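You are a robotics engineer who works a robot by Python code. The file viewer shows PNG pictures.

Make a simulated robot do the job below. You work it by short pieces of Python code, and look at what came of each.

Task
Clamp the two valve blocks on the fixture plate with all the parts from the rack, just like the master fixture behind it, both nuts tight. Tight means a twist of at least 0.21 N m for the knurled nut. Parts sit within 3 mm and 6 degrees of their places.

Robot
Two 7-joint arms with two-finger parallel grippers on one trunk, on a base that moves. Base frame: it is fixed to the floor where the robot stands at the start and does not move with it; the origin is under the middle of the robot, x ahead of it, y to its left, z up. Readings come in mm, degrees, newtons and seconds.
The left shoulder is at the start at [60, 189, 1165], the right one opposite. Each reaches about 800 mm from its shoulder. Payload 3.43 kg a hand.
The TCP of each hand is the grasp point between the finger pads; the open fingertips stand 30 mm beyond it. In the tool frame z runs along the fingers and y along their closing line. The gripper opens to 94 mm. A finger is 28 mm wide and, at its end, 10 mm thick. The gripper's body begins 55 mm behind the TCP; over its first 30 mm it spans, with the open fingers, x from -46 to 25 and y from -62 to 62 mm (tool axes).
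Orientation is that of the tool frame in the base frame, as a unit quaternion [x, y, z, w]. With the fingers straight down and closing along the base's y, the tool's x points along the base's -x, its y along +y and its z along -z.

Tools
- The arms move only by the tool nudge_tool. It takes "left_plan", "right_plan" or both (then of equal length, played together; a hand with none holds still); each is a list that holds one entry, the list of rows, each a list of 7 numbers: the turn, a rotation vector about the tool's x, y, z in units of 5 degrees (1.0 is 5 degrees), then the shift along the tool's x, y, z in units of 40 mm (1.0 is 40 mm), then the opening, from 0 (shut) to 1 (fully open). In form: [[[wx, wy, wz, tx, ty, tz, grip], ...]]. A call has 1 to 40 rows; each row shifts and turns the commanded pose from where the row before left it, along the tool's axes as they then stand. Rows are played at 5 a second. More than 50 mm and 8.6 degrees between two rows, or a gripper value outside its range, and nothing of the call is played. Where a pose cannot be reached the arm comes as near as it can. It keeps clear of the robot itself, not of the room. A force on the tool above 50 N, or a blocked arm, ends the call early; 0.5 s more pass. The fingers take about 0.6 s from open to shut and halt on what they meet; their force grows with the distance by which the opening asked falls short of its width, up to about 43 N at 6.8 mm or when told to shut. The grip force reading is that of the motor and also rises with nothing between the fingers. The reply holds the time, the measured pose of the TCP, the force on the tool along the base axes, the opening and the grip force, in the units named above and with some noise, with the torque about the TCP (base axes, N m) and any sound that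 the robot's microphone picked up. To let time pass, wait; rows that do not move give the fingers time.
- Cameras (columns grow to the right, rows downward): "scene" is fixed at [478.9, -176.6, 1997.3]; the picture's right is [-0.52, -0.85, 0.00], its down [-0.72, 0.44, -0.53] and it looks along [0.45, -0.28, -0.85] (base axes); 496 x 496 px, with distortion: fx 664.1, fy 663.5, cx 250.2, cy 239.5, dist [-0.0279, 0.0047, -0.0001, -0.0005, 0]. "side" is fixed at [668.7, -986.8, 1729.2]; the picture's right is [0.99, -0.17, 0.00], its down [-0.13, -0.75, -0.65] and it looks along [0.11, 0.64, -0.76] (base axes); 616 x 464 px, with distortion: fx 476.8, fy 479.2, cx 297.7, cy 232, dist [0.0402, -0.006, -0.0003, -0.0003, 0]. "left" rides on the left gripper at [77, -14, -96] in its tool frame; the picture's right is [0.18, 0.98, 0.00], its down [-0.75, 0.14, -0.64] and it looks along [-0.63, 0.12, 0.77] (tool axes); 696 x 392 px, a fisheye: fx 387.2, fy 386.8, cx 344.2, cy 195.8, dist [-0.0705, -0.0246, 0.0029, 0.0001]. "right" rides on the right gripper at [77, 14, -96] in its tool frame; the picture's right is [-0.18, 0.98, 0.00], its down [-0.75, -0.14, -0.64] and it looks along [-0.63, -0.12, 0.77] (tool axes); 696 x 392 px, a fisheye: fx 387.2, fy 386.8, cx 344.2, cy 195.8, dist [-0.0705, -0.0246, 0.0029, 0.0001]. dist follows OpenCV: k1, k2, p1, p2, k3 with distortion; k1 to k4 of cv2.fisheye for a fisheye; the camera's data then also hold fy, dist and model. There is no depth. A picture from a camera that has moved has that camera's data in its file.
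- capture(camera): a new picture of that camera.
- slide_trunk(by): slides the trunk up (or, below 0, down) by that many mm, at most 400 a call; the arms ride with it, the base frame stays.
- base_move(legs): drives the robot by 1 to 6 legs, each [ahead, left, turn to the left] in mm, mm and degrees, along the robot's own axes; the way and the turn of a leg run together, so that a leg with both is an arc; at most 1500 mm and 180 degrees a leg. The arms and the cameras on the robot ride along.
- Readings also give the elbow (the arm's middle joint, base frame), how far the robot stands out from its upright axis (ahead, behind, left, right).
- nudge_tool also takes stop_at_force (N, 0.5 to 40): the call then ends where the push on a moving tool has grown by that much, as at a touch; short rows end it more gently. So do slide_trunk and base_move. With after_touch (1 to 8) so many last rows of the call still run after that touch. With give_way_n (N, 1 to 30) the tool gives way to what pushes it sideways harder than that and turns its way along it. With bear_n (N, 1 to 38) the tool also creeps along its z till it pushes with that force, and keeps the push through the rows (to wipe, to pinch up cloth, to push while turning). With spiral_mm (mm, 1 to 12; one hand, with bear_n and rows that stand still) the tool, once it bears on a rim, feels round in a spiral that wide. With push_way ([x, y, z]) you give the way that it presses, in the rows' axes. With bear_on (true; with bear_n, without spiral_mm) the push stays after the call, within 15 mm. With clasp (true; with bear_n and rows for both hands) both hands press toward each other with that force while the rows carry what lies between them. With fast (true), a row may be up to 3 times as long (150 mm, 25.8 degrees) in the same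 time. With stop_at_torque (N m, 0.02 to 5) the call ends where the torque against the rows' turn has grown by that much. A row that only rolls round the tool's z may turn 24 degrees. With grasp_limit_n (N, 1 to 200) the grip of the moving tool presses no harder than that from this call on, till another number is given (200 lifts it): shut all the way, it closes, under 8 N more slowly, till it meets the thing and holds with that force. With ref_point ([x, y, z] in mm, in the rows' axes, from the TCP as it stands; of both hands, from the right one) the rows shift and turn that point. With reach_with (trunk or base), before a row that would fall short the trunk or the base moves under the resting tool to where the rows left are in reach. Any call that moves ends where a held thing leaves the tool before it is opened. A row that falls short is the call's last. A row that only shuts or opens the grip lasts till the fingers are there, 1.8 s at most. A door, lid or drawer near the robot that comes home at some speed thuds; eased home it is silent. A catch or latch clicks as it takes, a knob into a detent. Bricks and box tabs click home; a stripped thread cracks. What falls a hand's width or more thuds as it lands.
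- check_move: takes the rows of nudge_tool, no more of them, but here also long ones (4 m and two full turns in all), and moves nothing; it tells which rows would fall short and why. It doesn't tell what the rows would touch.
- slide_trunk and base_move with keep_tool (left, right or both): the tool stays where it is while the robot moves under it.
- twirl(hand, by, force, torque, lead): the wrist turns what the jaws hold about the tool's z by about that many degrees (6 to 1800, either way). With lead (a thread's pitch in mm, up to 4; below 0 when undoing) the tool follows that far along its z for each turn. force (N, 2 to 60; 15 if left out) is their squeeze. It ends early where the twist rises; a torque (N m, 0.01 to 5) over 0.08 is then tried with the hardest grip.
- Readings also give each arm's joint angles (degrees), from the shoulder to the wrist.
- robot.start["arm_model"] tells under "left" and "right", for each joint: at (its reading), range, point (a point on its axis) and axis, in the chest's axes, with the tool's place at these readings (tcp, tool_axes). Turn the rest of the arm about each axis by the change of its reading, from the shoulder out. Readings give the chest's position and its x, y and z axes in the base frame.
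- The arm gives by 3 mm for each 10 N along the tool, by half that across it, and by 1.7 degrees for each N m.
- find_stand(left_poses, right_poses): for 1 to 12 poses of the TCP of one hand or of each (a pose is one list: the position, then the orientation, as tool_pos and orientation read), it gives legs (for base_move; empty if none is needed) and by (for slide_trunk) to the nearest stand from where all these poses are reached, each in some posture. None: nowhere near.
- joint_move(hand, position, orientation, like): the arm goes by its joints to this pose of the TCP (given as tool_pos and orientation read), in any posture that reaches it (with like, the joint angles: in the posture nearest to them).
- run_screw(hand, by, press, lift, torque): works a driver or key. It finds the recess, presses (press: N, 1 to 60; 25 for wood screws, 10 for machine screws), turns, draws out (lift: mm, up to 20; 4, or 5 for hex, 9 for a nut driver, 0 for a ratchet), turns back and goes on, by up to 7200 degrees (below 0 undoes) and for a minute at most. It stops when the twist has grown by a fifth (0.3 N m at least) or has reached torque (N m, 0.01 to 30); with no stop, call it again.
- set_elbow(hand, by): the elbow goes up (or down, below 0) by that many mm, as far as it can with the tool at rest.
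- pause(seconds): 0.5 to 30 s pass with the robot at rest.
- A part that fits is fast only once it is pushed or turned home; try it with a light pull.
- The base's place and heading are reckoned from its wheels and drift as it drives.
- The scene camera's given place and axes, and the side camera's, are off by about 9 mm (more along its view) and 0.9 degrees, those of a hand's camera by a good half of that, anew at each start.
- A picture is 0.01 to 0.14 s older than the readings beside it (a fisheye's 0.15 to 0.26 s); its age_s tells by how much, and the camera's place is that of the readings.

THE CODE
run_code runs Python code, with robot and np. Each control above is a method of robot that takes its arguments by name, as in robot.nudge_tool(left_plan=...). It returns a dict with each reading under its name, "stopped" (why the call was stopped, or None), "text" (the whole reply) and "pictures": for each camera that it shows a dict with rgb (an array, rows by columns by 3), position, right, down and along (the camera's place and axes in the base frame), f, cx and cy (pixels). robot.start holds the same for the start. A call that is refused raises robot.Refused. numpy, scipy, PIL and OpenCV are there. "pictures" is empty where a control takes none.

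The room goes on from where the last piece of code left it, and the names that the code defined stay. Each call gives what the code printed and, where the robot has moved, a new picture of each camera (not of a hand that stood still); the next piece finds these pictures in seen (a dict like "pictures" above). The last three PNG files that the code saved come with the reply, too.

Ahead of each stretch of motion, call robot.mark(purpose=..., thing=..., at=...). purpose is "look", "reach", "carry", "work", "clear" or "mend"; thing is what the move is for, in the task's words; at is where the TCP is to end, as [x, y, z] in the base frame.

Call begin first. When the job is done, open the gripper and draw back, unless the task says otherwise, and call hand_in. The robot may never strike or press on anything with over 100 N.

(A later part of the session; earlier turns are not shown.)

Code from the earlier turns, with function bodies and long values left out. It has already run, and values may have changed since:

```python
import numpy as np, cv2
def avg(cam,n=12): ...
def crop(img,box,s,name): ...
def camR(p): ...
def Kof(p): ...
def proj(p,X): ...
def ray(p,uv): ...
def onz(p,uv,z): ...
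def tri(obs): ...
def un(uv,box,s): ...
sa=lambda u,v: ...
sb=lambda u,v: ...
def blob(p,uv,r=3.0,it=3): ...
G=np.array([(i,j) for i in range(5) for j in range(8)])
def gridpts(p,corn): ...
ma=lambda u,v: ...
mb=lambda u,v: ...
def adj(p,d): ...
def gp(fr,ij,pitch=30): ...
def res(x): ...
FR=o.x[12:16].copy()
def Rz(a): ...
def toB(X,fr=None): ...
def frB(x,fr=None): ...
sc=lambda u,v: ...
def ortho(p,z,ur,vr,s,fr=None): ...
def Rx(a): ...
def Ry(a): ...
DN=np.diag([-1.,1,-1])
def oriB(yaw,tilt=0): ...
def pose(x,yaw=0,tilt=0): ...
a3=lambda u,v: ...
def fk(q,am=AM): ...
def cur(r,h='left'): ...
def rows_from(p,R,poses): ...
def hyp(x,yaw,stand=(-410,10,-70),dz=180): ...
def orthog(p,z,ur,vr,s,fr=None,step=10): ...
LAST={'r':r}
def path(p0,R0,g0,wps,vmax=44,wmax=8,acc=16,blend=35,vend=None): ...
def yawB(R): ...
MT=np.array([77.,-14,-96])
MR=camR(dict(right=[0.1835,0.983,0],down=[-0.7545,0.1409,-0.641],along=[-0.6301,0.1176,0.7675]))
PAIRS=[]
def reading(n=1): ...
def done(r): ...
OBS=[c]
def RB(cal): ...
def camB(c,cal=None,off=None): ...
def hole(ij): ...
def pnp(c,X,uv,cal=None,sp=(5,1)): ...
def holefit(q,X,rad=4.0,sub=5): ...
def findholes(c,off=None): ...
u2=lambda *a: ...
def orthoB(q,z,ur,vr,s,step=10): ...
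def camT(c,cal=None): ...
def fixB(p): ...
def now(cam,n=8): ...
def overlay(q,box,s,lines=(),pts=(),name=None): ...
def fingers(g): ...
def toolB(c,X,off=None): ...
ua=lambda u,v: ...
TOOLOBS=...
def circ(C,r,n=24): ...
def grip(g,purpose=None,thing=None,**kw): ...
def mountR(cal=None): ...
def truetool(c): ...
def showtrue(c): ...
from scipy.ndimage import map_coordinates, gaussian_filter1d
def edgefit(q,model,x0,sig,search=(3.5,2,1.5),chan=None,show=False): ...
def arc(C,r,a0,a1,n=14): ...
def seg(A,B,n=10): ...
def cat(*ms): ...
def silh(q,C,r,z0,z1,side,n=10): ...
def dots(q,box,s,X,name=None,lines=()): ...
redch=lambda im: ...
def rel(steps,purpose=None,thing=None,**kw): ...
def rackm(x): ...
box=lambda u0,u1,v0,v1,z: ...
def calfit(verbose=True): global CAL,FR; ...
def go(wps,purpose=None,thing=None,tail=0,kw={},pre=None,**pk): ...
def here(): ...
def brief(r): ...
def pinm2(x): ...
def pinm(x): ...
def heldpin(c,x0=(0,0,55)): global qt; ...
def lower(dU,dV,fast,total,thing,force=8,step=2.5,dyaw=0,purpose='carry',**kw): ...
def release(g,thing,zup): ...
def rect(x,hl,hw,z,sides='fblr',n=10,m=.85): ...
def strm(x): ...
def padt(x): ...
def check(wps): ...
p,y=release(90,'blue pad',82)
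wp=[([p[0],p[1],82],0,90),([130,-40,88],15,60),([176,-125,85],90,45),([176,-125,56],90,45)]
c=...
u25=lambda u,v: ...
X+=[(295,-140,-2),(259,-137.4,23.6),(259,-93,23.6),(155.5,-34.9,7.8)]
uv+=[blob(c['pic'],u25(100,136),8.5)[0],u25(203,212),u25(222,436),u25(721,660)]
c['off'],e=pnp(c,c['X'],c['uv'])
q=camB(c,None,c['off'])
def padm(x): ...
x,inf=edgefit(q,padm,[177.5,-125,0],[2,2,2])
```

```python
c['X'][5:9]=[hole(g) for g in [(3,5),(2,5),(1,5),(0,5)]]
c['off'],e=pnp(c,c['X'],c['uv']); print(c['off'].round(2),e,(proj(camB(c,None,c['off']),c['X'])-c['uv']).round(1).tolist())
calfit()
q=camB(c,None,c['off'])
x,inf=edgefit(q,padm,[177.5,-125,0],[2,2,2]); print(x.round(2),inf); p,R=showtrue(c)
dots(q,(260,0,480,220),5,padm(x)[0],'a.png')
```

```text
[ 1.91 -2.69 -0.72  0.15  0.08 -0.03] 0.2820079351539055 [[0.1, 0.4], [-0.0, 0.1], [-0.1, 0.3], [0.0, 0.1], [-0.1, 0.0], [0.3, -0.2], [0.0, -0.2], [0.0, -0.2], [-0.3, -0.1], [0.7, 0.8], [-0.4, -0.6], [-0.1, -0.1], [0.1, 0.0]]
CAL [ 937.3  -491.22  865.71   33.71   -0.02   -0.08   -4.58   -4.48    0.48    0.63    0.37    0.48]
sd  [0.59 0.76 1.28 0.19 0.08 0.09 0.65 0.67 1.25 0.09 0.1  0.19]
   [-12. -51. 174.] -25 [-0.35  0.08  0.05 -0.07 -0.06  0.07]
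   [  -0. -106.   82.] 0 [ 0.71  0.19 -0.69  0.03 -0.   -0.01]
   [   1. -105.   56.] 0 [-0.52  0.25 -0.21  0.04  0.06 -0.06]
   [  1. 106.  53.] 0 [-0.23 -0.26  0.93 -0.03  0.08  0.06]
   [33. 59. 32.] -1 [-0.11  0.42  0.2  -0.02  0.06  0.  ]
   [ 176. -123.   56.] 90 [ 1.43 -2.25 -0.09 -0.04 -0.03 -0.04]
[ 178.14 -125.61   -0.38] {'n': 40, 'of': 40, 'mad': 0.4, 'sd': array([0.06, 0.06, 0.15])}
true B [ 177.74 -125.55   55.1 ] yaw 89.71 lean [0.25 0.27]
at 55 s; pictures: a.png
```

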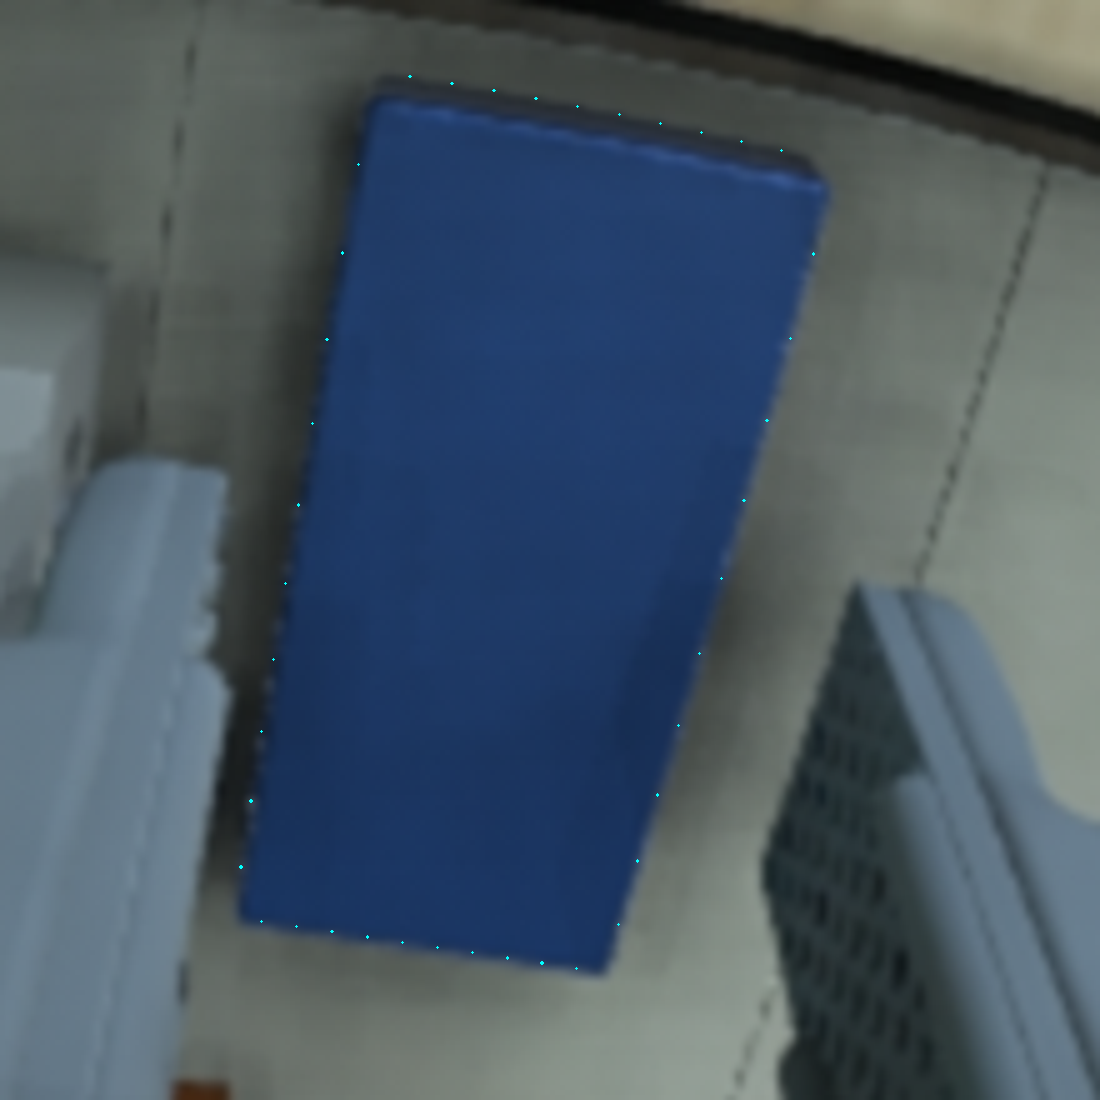

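```python
DELTA=np.array([1.0,1.0,0])
for k in OBS: k['p']=k['p']+k['R']@DELTA
def reading(n=1):
    rs=[robot.capture(camera='left')['pictures']['left'] for i in range(n)]
    pic=dict(rs[-1]); pic['rgb']=np.mean([q['rgb'].astype(float) for q in rs],0).round().astype(np.uint8)
    R=camR(pic).T@MR; p=pic['position']-R@(MT-DELTA)
    return dict(p=p,R=R,pic=pic,gap=LAST['r']['left_finger_gap'])
PAIRS=[(a-DELTA,b) for a,b in PAIRS]
calfit()
r=lower(0,.2,20,23.5,'blue pad',force=6,dyaw=0,purpose='reach')
r=grip(0)
p,y=here()
wp=[([p[0],p[1],78],90,0),([80,-66,75],90,0),([30,-60,72],90,0),([30,-60,50],90,0)]
c=reading(6); qt=camT(c)
def padt2(x): return cat(rect(x,17.8,39.6,x[3],'f'),rect(x,17.8,39.6,x[3]+x[4],'b'),rect([x[0]+24,x[1]+24*np.radians(x[2]),x[2]],17.8,14,x[3],'lr'),rect([x[0]-28,x[1]-28*np.radians(x[2]),x[2]],17.8,10,x[3],'l',n=5))
x,inf=edgefit(qt,padt2,[0,0,0,24,8],[2,1,2,1,1]); print(x.round(2),inf)
dots(qt,(240,0,520,260),4,padt2(x)[0],'a.png'); check(wp)
```

```text
CAL [ 936.11 -490.87  865.5    33.67   -0.02   -0.07   -4.75   -4.48    0.66    0.63    0.38    0.52]
sd  [0.51 0.76 1.23 0.17 0.08 0.09 0.6  0.67 1.2  0.09 0.1  0.18]
   [-12. -50. 174.] -25 [-0.7  -0.08  0.09 -0.09 -0.04  0.07]
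   [  -1. -106.   83.] 0 [ 0.69  0.21 -0.69  0.03 -0.01 -0.01]
   [   1. -105.   56.] 0 [-0.54  0.26 -0.21  0.04  0.05 -0.06]
   [  1. 106.  53.] 0 [-0.12 -0.26  0.92 -0.03  0.07  0.06]
   [33. 59. 32.] -1 [-0.03  0.4   0.17 -0.02  0.06  0.  ]
   [ 176. -125.   56.] 90 [ 1.48 -0.64 -0.11 -0.03 -0.03 -0.05]
t 56.3 F [ 0.2  0.5 -0.1] T [-0.02, -0.01, -0.01] gap 45.3 gf 0.1 chest z 1346.6
    cam-derived B [ 176.6  -126.82   30.96] yaw 89.83 lean [0.33 0.33]
t 57.1 F [-0.6 -0.4 -0.3] T [-0.03, -0.03, -0.02] gap 35.1 gf 42.7 chest z 1346.6
    cam-derived B [ 177.08 -126.65   30.92] yaw 89.81 lean [0.19 0.35]
[ 0.6  -0.23  0.03 23.66  8.66] {'n': 40, 'of': 45, 'mad': 0.14, 'sd': array([0.23, 0.07, 0.09, 0.23, 0.7 ])}
9 every row is in reach
at 57 s; pictures: scene, left, side, a.png
```

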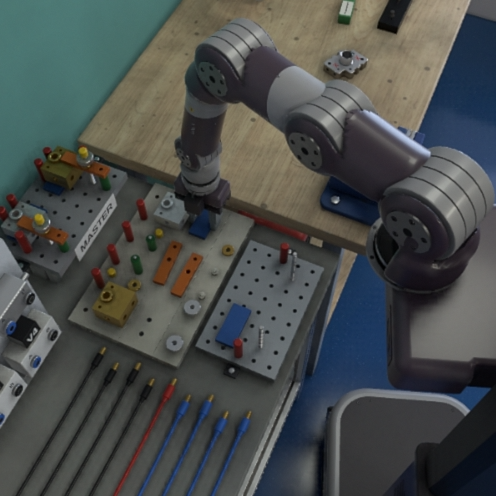

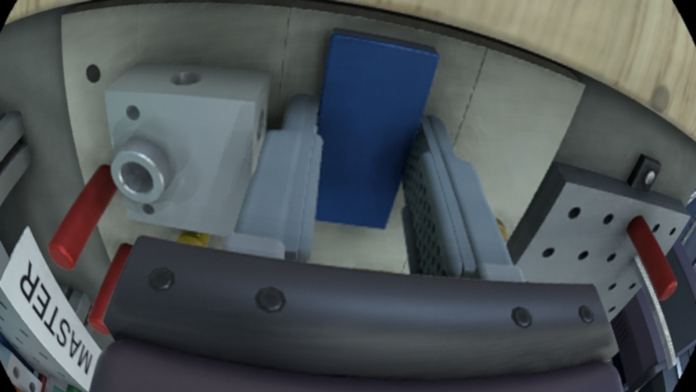

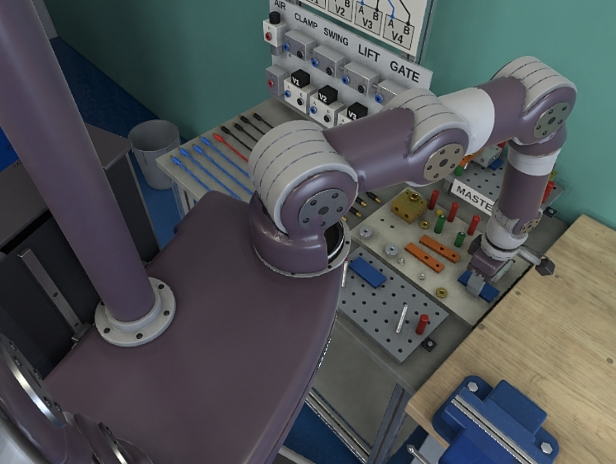

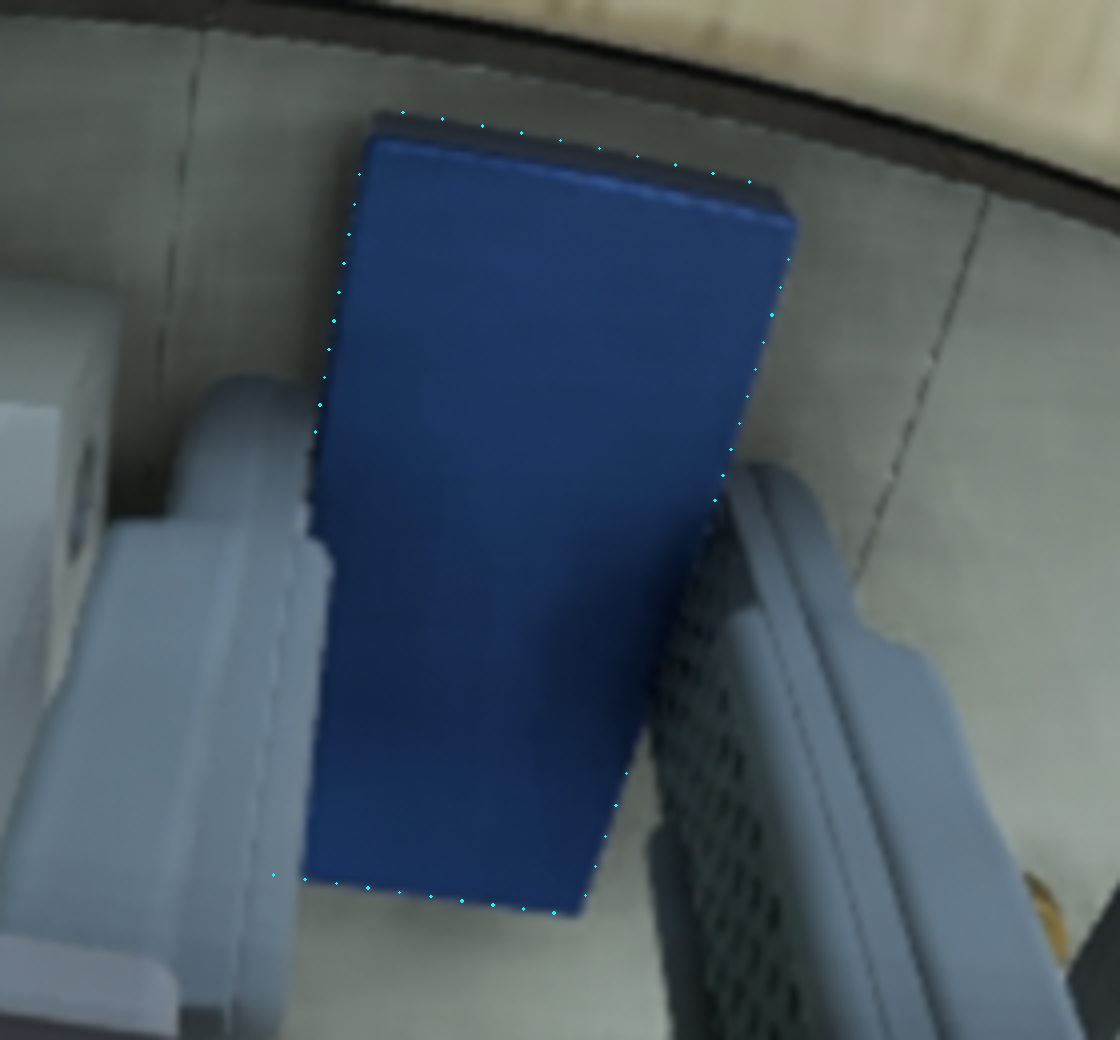

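```python
r=go(wp,'carry','blue pad',blend=22,tail=2); print(r['left_joint angles'])
c=reading(8); OBS.append(c); findholes(c); p,R=showtrue(c); qt=camT(c)
x,inf=edgefit(qt,padt2,x,[2,1,2,1,1]); print(x.round(2),inf, 'pad top centre',(p+R@[x[0],x[1],x[3]]).round(2))
overlay(camB(c,None,c.get('off')),(140,0,620,280),3,[circ(hole(g),4) for g in G],name='a.png')
```

```text
t 59.4 F [ 0.6 -0.6 -1.4] T [-0.03, 0.02, 0.01] gap 35.1 gf 43.1 chest z 1346.4
    cam-derived B [ 28.6  -59.99  50.39] yaw 90.27 lean [-0.11  0.12]
[55.1, 69.8, 11.7, 117.2, 0.0, -18.8, 106.0]
holes 5 r 3.88 rms 0.08 off [ 1.72  3.08  1.44 -0.4   0.01  0.27]
true B [ 30.03 -57.69  51.26] yaw 90.53 lean [-0.18 -0.26]
[ 0.74 -0.26  0.1  23.62  8.33] {'n': 42, 'of': 45, 'mad': 0.21, 'sd': array([0.22, 0.07, 0.1 , 0.23, 0.67])} pad top centre [ 30.23 -58.54  27.64]
at 59 s; pictures: scene, left, side, a.png
```

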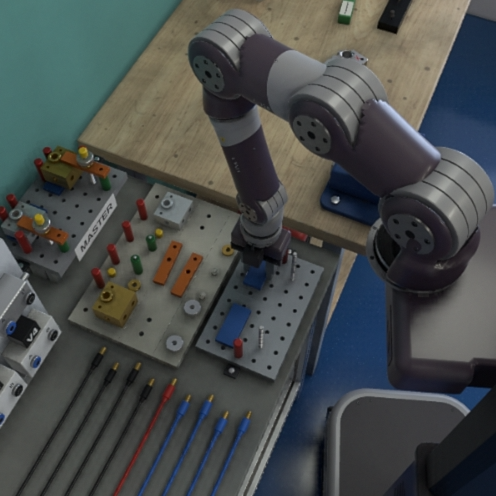

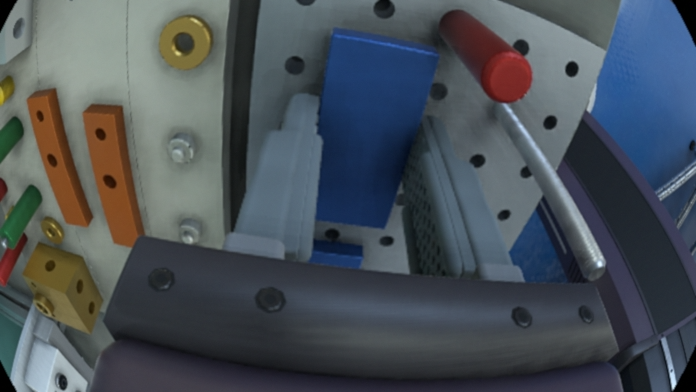

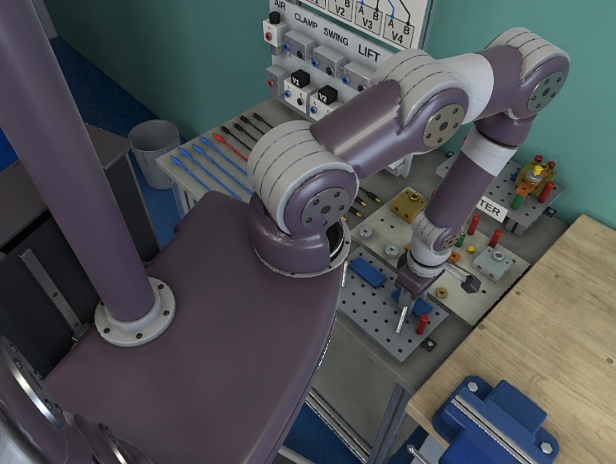

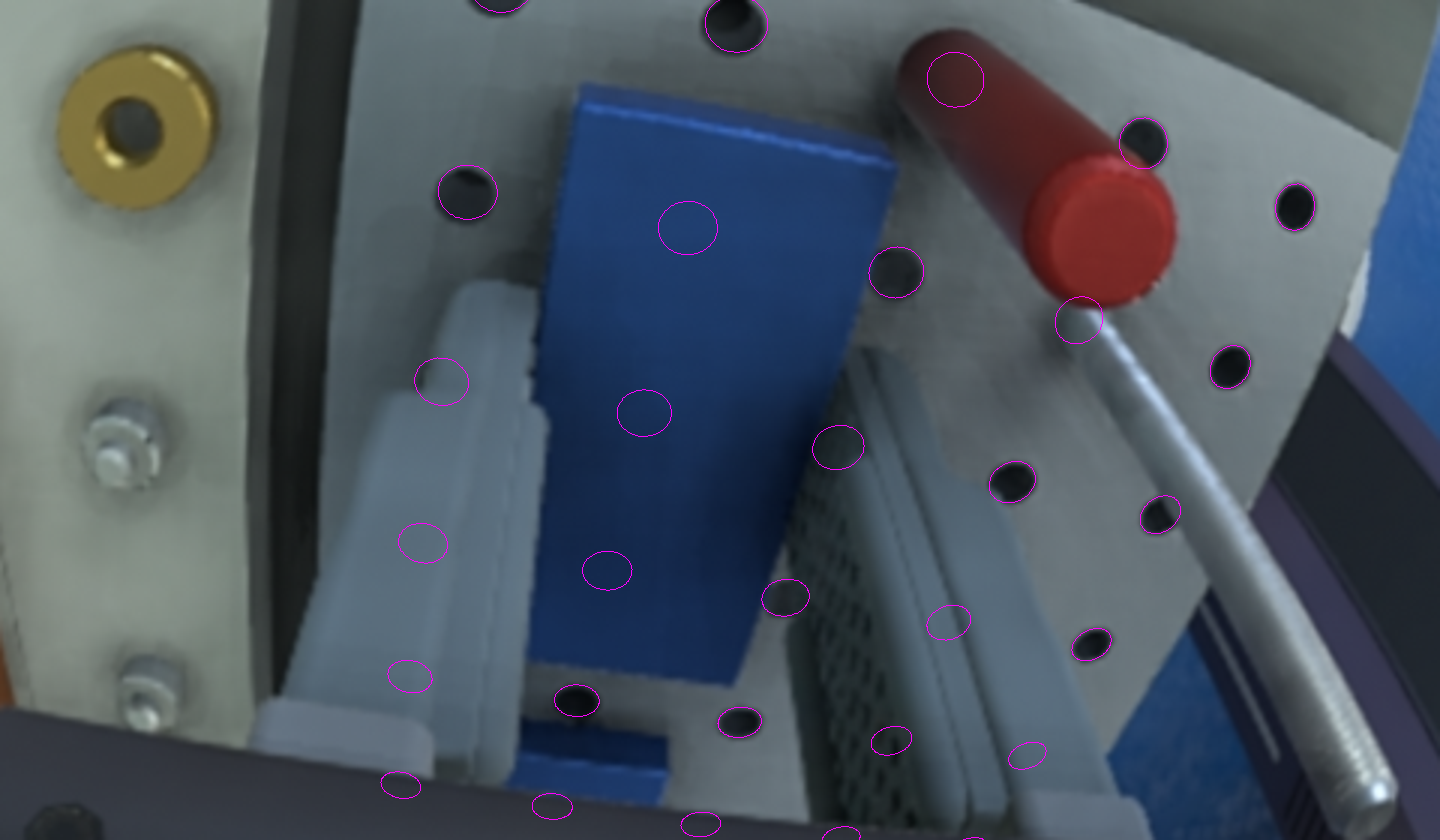

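```python
def viaoff(c,X,off):
    q=camB(c,None,off); q0=camB(c); return (X-q['position'])@camR(q).T@camR(q0)+q0['position']
def rimfit(c,extra=None,skip=(),verbose=True,off0=None):
    if off0 is None:
        findholes(c); off=c.get('off',np.zeros(6))
    else: off=np.array(off0,float)
    g=c['pic']['rgb'].astype(float)
    for it in range(2):
        q=camB(c,None,off); ms=[]; nh=0
        for h in [hole(a) for a in G if tuple(a) not in ((1,1),(1,6))+tuple(skip)]:
            X,T=arc(h,3.93,0,330,12); ui=proj(q,arc(h,2.,0,330,12)[0]); uo=proj(q,arc(h,6.3,0,330,12)[0])
            if min(uo.min(),695-uo[:,0].max(),391-uo[:,1].max())<-8: continue
            sm=lambda u: np.stack([map_coordinates(g[...,k],[u[:,1],u[:,0]],order=1,mode='nearest') for k in range(3)],-1)
            I,O=sm(ui),sm(uo); grey=(O.max(1)-O.min(1))<.28*O.mean(1)
            ok=(I.mean(1)<.62*O.mean(1))&grey&((I.max(1)-I.min(1))<22)
            if ok.sum()>=9: ms.append((X[ok],T[ok])); nh+=1
        if extra is not None: ms.append(extra)
        if not ms: print('no holes'); return
        X,T=cat(*ms)
        off,inf=edgefit(camB(c),lambda x:(viaoff(c,X,x),T),off,[3,3,3,.5,.5,.5],search=(2.5,1.5),chan=lambda im: im.mean(2))
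    c['off']=off; c['rim']=X
    if verbose: print('rims',nh,'off',off.round(2),inf)
rimfit(c); p,R=showtrue(c); print('pad top centre',(p+R@[x[0],x[1],x[3]]).round(2))
```

```text
holes 5 r 3.88 rms 0.08 off [ 1.72  3.08  1.44 -0.4   0.01  0.27]
rims 9 off [ 1.21  1.69  0.39 -0.01  0.06  0.01] {'n': 92, 'of': 97, 'mad': 0.13, 'sd': array([0.33, 0.22, 0.26, 0.08, 0.11, 0.05])}
true B [ 29.75 -58.34  50.73] yaw 90.28 lean [-0.23  0.14]
pad top centre [ 29.92 -59.02  27.1 ]
at 59 s; pictures: none, as the robot has not moved
```

```python
r=lower(.1,-.9,4,22,'blue pad',force=10,dyaw=-.2)
c=reading(8); OBS.append(c); rimfit(c); p,R=showtrue(c); qt=camT(c)
x,inf=edgefit(qt,padt2,x,[2,1,2,1,1]); print(x.round(2),inf, 'pad top centre',(p+R@[x[0],x[1],x[3]]).round(2))
overlay(camB(c,None,c['off']),(240,0,560,260),3.6,[box(12,48,-20,-100,0),box(12,48,-20,-100,10)],name='a.png')
```

```text
t 62.0 F [-0.8 -1.9 -0.1] T [-0.01, 0.0, 0.01] gap 35.1 gf 42.7 chest z 1346.3
    ["stopped in row 9 (left hand): the force on the tool changed by as much as was asked; the commanded pose now lies on the row's line, as far along as the tool got"]
    cam-derived B [ 29.08 -61.37  34.03] yaw 89.92 lean [0.09 0.27]
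holes 4 r 3.89 rms 0.08 off [ 1.81  3.12  0.43 -0.45 -0.01  0.17]
rims 8 off [ 1.1   1.95 -0.95 -0.01  0.07 -0.07] {'n': 87, 'of': 87, 'mad': 0.12, 'sd': array([0.23, 0.15, 0.21, 0.07, 0.09, 0.04])}
true B [ 30.17 -59.42  33.05] yaw 89.86 lean [-0.05  0.29]
[ 1.34 -0.33  0.31 23.03  6.52] {'n': 42, 'of': 45, 'mad': 0.17, 'sd': array([0.25, 0.07, 0.1 , 0.25, 0.81])} pad top centre [ 30.48 -60.64  10.01]
at 62 s; pictures: scene, left, side, a.png
```

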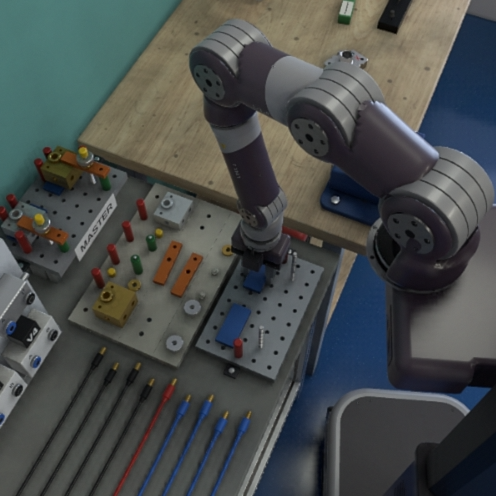

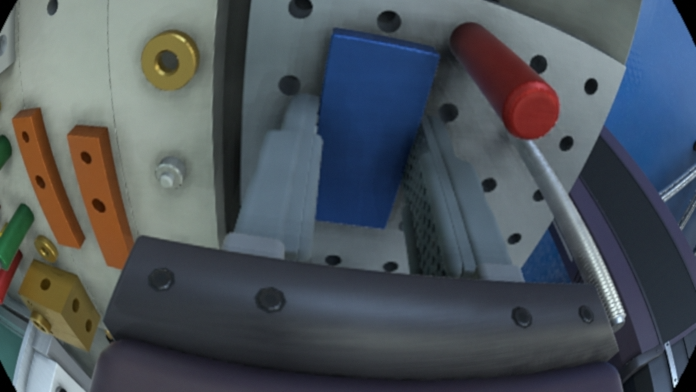

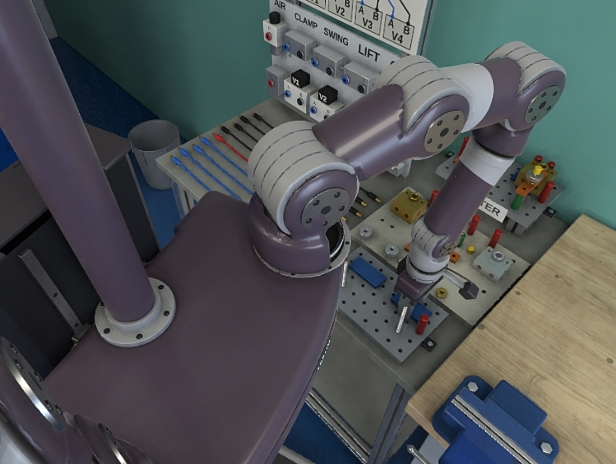

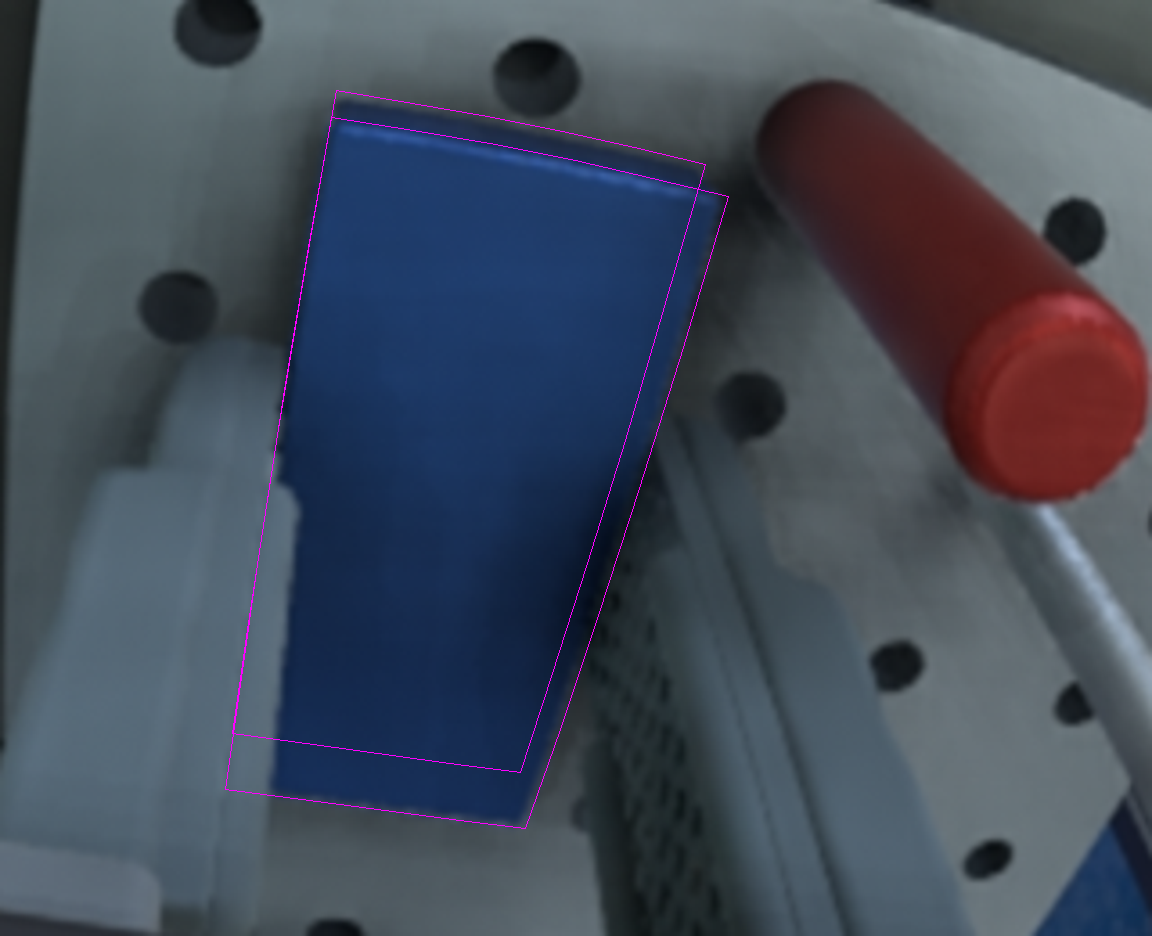

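```python
def freepin(c,x0=(0,0,57)):
    global qt
    qt=camT(c); best=None
    for dx in (-3,0,3):
      for dy in (-2.5,0,2.5):
        x,inf=edgefit(qt,pinm2,np.array(x0)+[dx,dy,0],[4,4,4],chan=redch,search=(4,2,1.5))
        sc=inf['n']-20*inf['mad']
        if best is None or sc>best[0]: best=(sc,x,inf)
    print('pin in tool',best[1].round(2),best[2]); return best[1]
p,y=release(46,'blue pad',105)
wp=[([p[0],p[1],108],90,46),([255,-82,110],90,30),([294,-84,108],90,30),([294,-84,61],90,30)]
if check(wp):
    r=go(wp,'reach','red pin',blend=25,tail=2)
    c=reading(6); x=freepin(c,(0,0,61)); dots(qt,(200,0,560,260),3,pinm2(x)[0],'a.png')
```

```text
t 63.0 F [-0.7  1.1  0. ] T [0.04, -0.02, 0.03] gap 46.2 gf 0.0 chest z 1346.4
    cam-derived B [ 30.47 -59.22  32.26] yaw 89.84 lean [-0.01 -0.19]
12 every row is in reach
t 66.0 F [-0.1 -0.   1.1] T [0.04, -0.01, -0.01] gap 29.8 gf 0.1 chest z 1346.4
    cam-derived B [292.36 -85.75  59.24] yaw 90.20 lean [-0.21 -0.09]
pin in tool [ 0.59 -1.66 61.23] {'n': 48, 'of': 48, 'mad': 0.32, 'sd': array([0.16, 0.06, 0.25])}
at 66 s; pictures: scene, left, side, a.png
```

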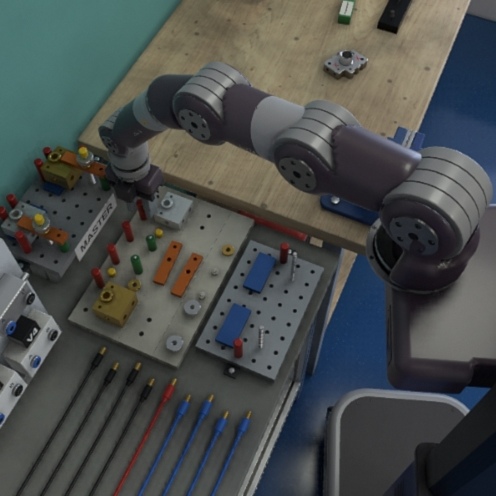

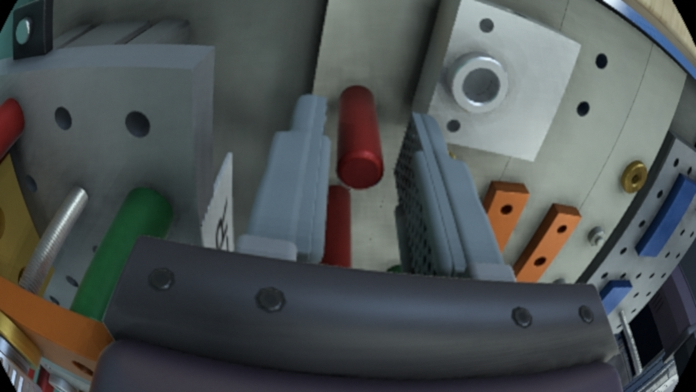

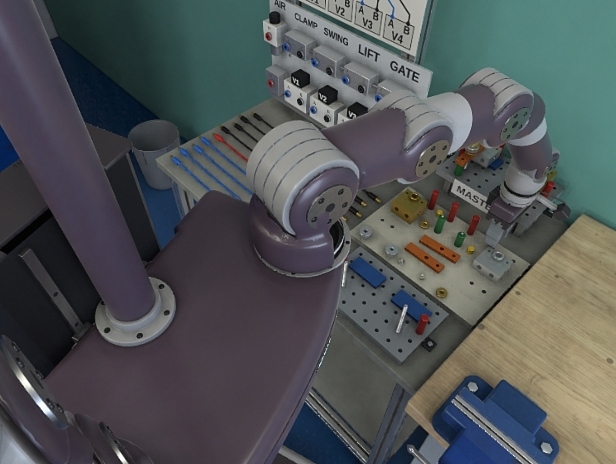

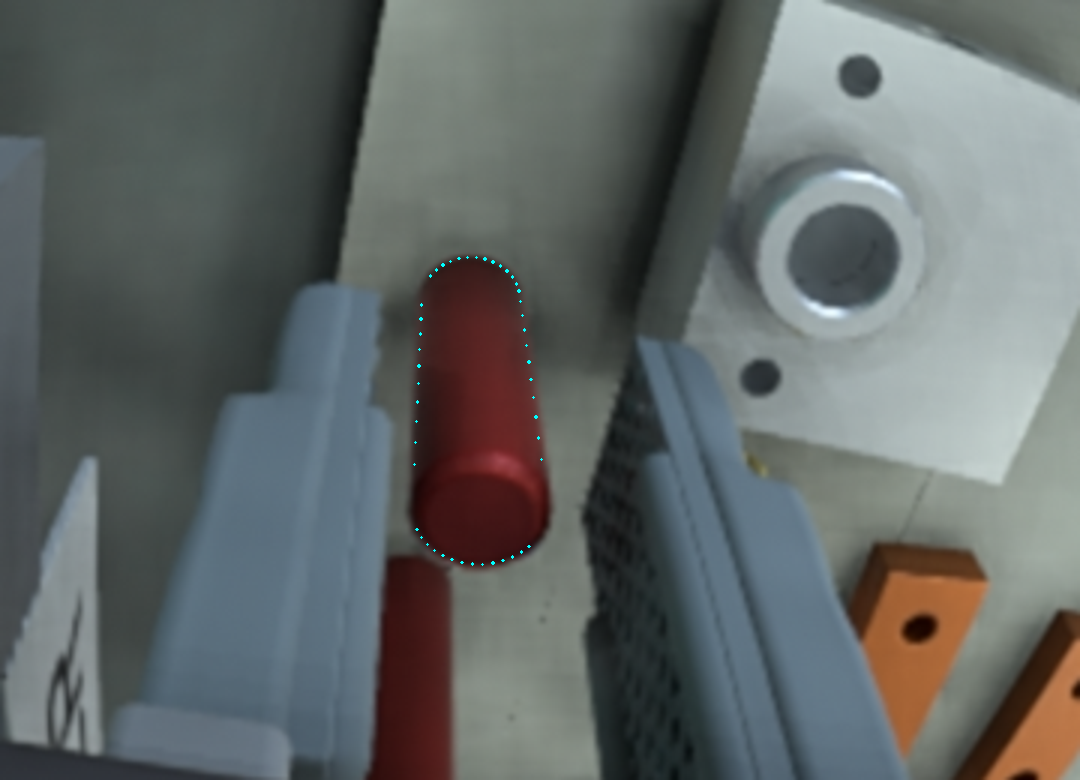

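```python
def close_on(dx,dy,dz,thing,g1,dyaw=0,**kw):
    """shift in tool axes while narrowing to g1, then shut"""
    d=Rz(-FR[3])@reading()['R']@np.array([dx,dy,dz],float)
    st=[(*d,dyaw,g1),(*d,dyaw,g1),(*d,dyaw,0)] if np.linalg.norm(d)>.6 or abs(dyaw)>.5 else [(0,0,0,0,0)]
    return rel(st,'reach',thing,**kw)
def carry_pin(tgt,x,zc=118,yaw=90,thing='red pin'):
    p,y=here(); o=(Rz(yaw)@DN@np.array([x[0],x[1],0]))[:2]; t=np.array(tgt,float)-o
    d=p[:2]-t; d/=np.linalg.norm(d)
    wp=[([p[0],p[1],zc],yaw,0),([*(t+d*45),zc],yaw,0),([*t,zc-8],yaw,0),([*t,x[2]+19],yaw,0)]
    assert check(wp)
    return go(wp,'carry',thing,blend=28,tail=2)
def aim_pin(tgt,x):
    c=reading(8); OBS.append(c); rimfit(c); p,R=showtrue(c); x=heldpin(c,x); f=p+R@x; print('pin foot',f.round(2))
    return c,x,f,np.array(tgt)-f[:2]
r=close_on(0,x[1],0,'red pin',24)
c=reading(6); x=heldpin(c,(x[0],0,x[2]))
r=carry_pin((60,-75),x,zc=125)
c,x,f,d=aim_pin((60,-75),x)
overlay(camB(c,None,c['off']),(140,0,620,280),3,[circ(hole(g),4) for g in G],name='a.png')
```

```text
t 67.0 F [-0.2 -0.2 -0.9] T [0.03, -0.01, 0.01] gap 14.4 gf 42.7 chest z 1346.4
    cam-derived B [294.34 -84.99  60.51] yaw 90.13 lean [-0.31  0.02]
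pin in tool [-0.32 -0.02 62.3 ] {'n': 36, 'of': 38, 'mad': 0.15, 'sd': array([0.17, 0.09, 0.29])}
11 every row is in reach
t 69.9 F [-0.2  0.4 -0.9] T [-0.02, -0.01, 0.0] gap 14.4 gf 42.3 chest z 1347.0
    cam-derived B [ 60.09 -73.39  78.98] yaw 90.13 lean [0.2  0.25]
holes 9 r 3.77 rms 0.38 off [-0.29  0.55  1.32  0.03 -0.16 -0.07]
rims 11 off [ 0.29  0.87  0.7  -0.    0.05 -0.  ] {'n': 129, 'of': 129, 'mad': 0.16, 'sd': array([0.42, 0.3 , 0.46, 0.09, 0.14, 0.04])}
true B [ 60.39 -72.56  79.59] yaw 90.13 lean [0.08 0.27]
pin in tool [ 0.08  0.34 62.16] {'n': 36, 'of': 38, 'mad': 0.31, 'sd': array([0.2 , 0.11, 0.33])}
pin foot [ 60.14 -72.34  17.43]
at 70 s; pictures: scene, left, side, a.png
```

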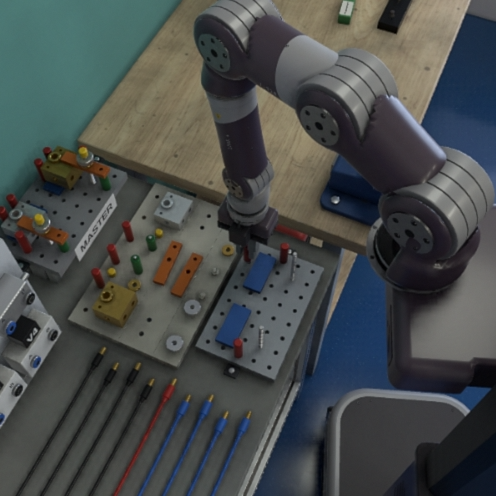

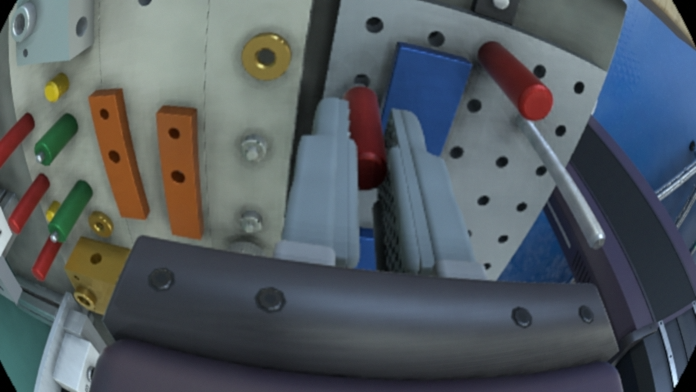

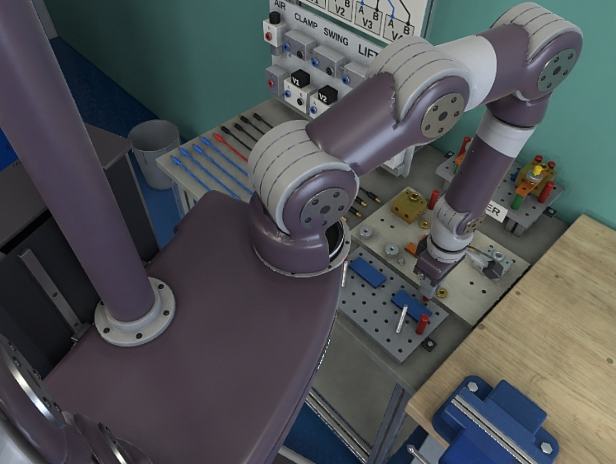

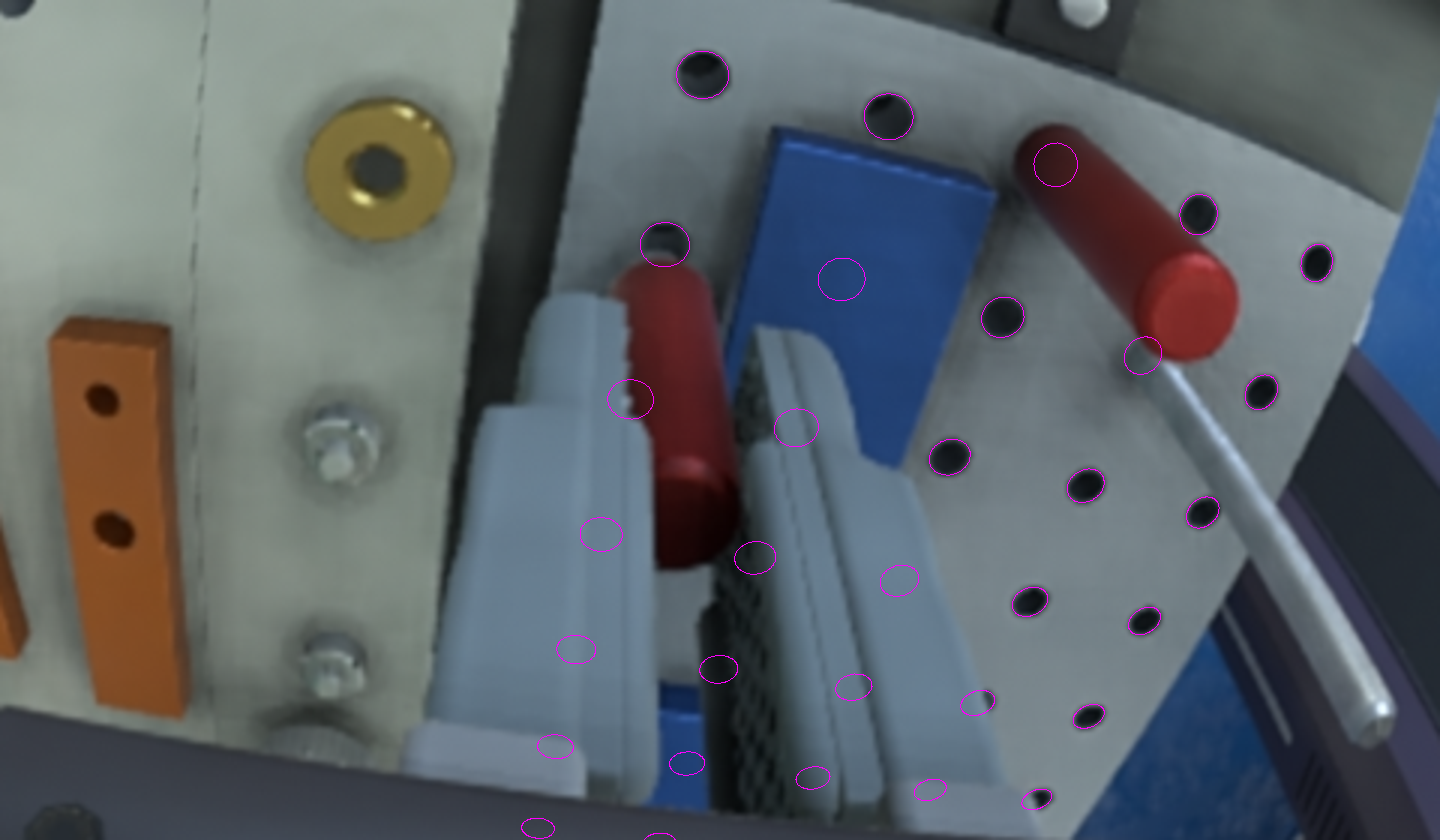

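```python
def seat_pin(d,f,x,thing='red pin'):
    r=lower(d[0],d[1],1,f[2]+5,thing,force=10)
    c=reading(8); rimfit(c); p,R=showtrue(c); x=heldpin(c,x); f=p+R@x; print('pin foot',f.round(2)); return f
f=seat_pin(d,f,x)
```

```text
t 72.7 F [-1.7  1.5  0.1] T [0.02, 0.16, 0.01] gap 14.4 gf 42.7 chest z 1346.1
    ["stopped in row 10 (left hand): the force on the tool changed by as much as was asked; the commanded pose now lies on the row's line, as far along as the tool got"]
    cam-derived B [ 60.03 -77.02  62.1 ] yaw 90.08 lean [-0.06  0.06]
holes 8 r 3.91 rms 0.05 off [ 0.02  1.65  0.74 -0.07 -0.04 -0.06]
rims 12 off [ 0.28  1.65  0.3  -0.03  0.08 -0.02] {'n': 137, 'of': 138, 'mad': 0.11, 'sd': array([0.31, 0.23, 0.36, 0.07, 0.12, 0.04])}
true B [ 60.28 -75.44  62.28] yaw 90.06 lean [-0.2   0.05]
pin in tool [-0.01  0.03 61.93] {'n': 31, 'of': 38, 'mad': 0.19, 'sd': array([0.17, 0.1 , 0.27])}
pin foot [ 60.04 -75.37   0.35]
at 73 s; pictures: scene, left, side
```

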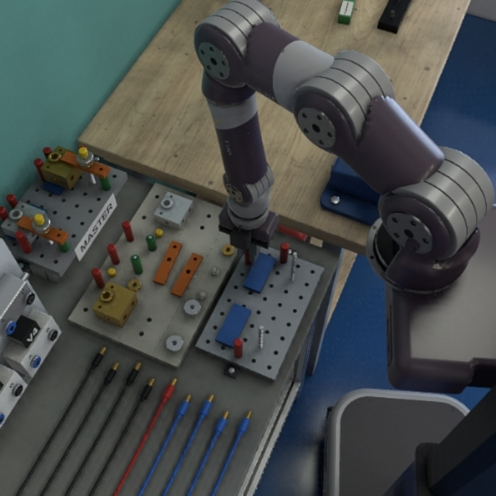

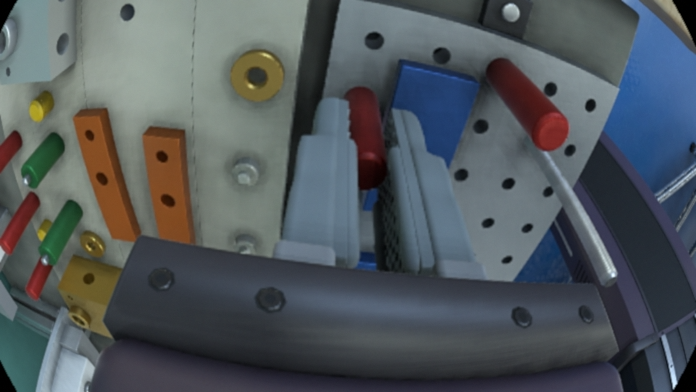

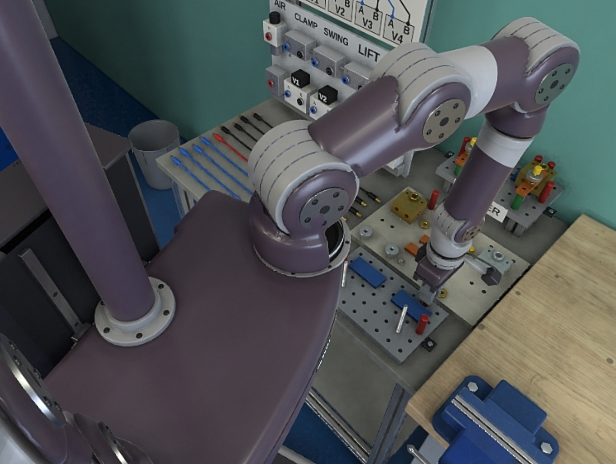

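```python
def reach_pin(V,z=61,g=30,U=295):
    p,y=release(28,'red pin',108)
    t=np.array([U,V]); d=p[:2]-t; d/=np.linalg.norm(d)
    wp=[([p[0],p[1],110],90,28),([*(t+40*d),110],90,g),([U,V,108],90,g),([U,V,z],90,g)]
    assert check(wp)
    r=go(wp,'reach','red pin',blend=25,tail=2)
    c=reading(6); x=freepin(c,(0,0,z)); dots(qt,(200,0,560,260),3,pinm2(x)[0],'a.png'); return x
x=reach_pin(-28)
```

```text
t 73.3 F [-1.1  0.2 -0.6] T [0.02, 0.01, 0.0] gap 28.3 gf 0.1 chest z 1346.6
    cam-derived B [ 60.39 -76.99  60.94] yaw 90.09 lean [0.02 0.18]
11 every row is in reach
t 76.0 F [ 0.1 -0.1  0.1] T [0.03, 0.01, 0.01] gap 29.5 gf 0.0 chest z 1346.7
    cam-derived B [294.12 -30.52  63.04] yaw 89.83 lean [ 0.11 -0.03]
pin in tool [ 0.22 -0.08 64.05] {'n': 46, 'of': 48, 'mad': 0.19, 'sd': array([0.15, 0.06, 0.26])}
at 76 s; pictures: scene, left, side, a.png
```

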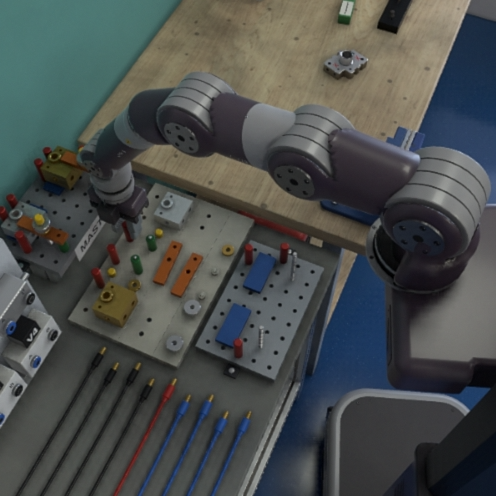

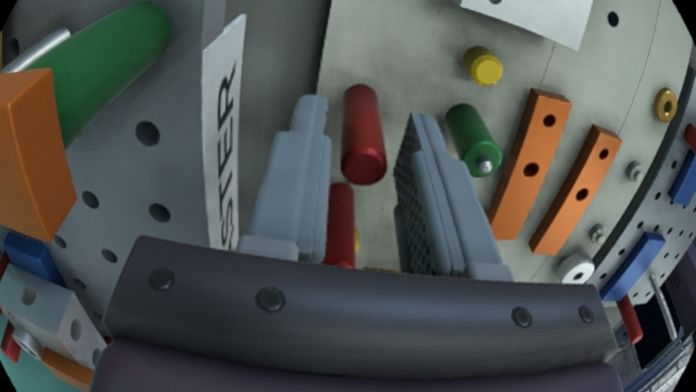

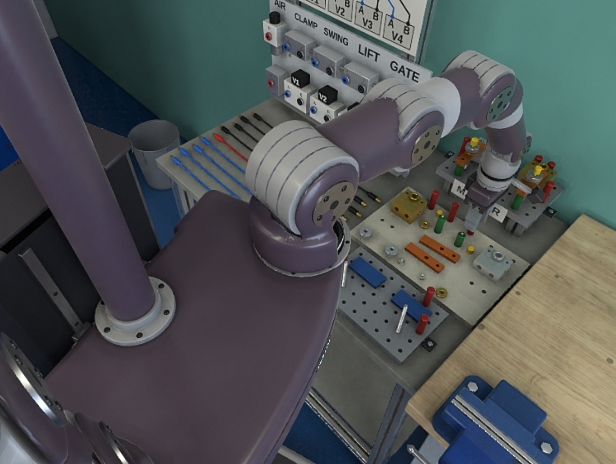

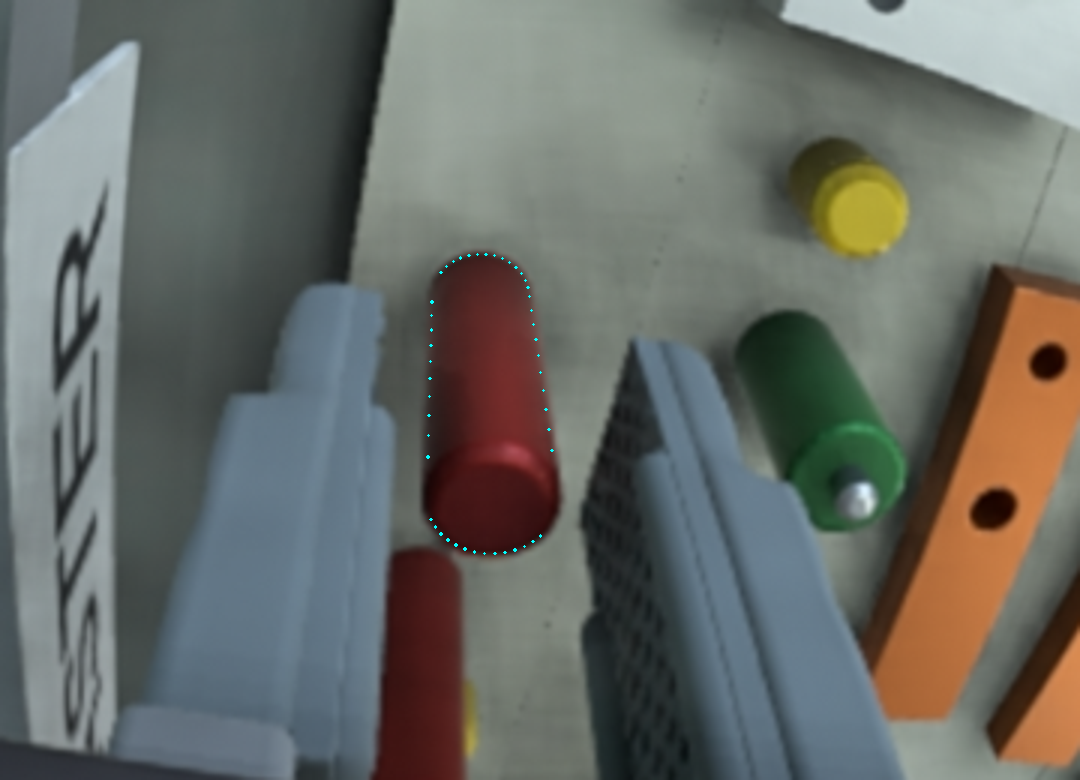

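```python
r=close_on(0,x[1],0,'red pin',24)
c=reading(6); x=heldpin(c,(x[0],0,x[2])); xr=x.copy()
r=carry_pin((60,-46),x,zc=132)
c,x,f,d=aim_pin((60,-45),x)
dots(camT(c),(200,0,560,260),3,pinm(x)[0],'a.png')
```

```text
t 76.6 F [ 0.6  0.1 -0.1] T [-0.01, 0.01, -0.03] gap 14.3 gf 42.9 chest z 1346.7
    cam-derived B [295.56 -28.87  62.33] yaw 89.82 lean [ 0.09 -0.04]
pin in tool [-0.08  0.35 65.13] {'n': 37, 'of': 38, 'mad': 0.1, 'sd': array([0.16, 0.08, 0.27])}
11 every row is in reach
t 79.5 F [-0.2 -0.2 -0.4] T [0.02, -0.03, -0.03] gap 14.3 gf 43.2 chest z 1347.4
    cam-derived B [ 60.36 -47.03  85.12] yaw 89.83 lean [ 0.1  -0.04]
holes 11 r 3.82 rms 0.21 off [-0.79  0.97  0.32  0.16 -0.34 -0.18]
rims 12 off [ 0.14  1.69 -0.19  0.05 -0.08 -0.02] {'n': 144, 'of': 144, 'mad': 0.12, 'sd': array([0.42, 0.34, 0.43, 0.09, 0.13, 0.06])}
true B [ 60.77 -45.29  84.87] yaw 89.81 lean [0.12 0.03]
pin in tool [-0.06  0.72 65.37] {'n': 37, 'of': 38, 'mad': 0.39, 'sd': array([0.22, 0.12, 0.35])}
pin foot [ 60.19 -45.19  19.51]
at 80 s; pictures: scene, left, side, a.png
```

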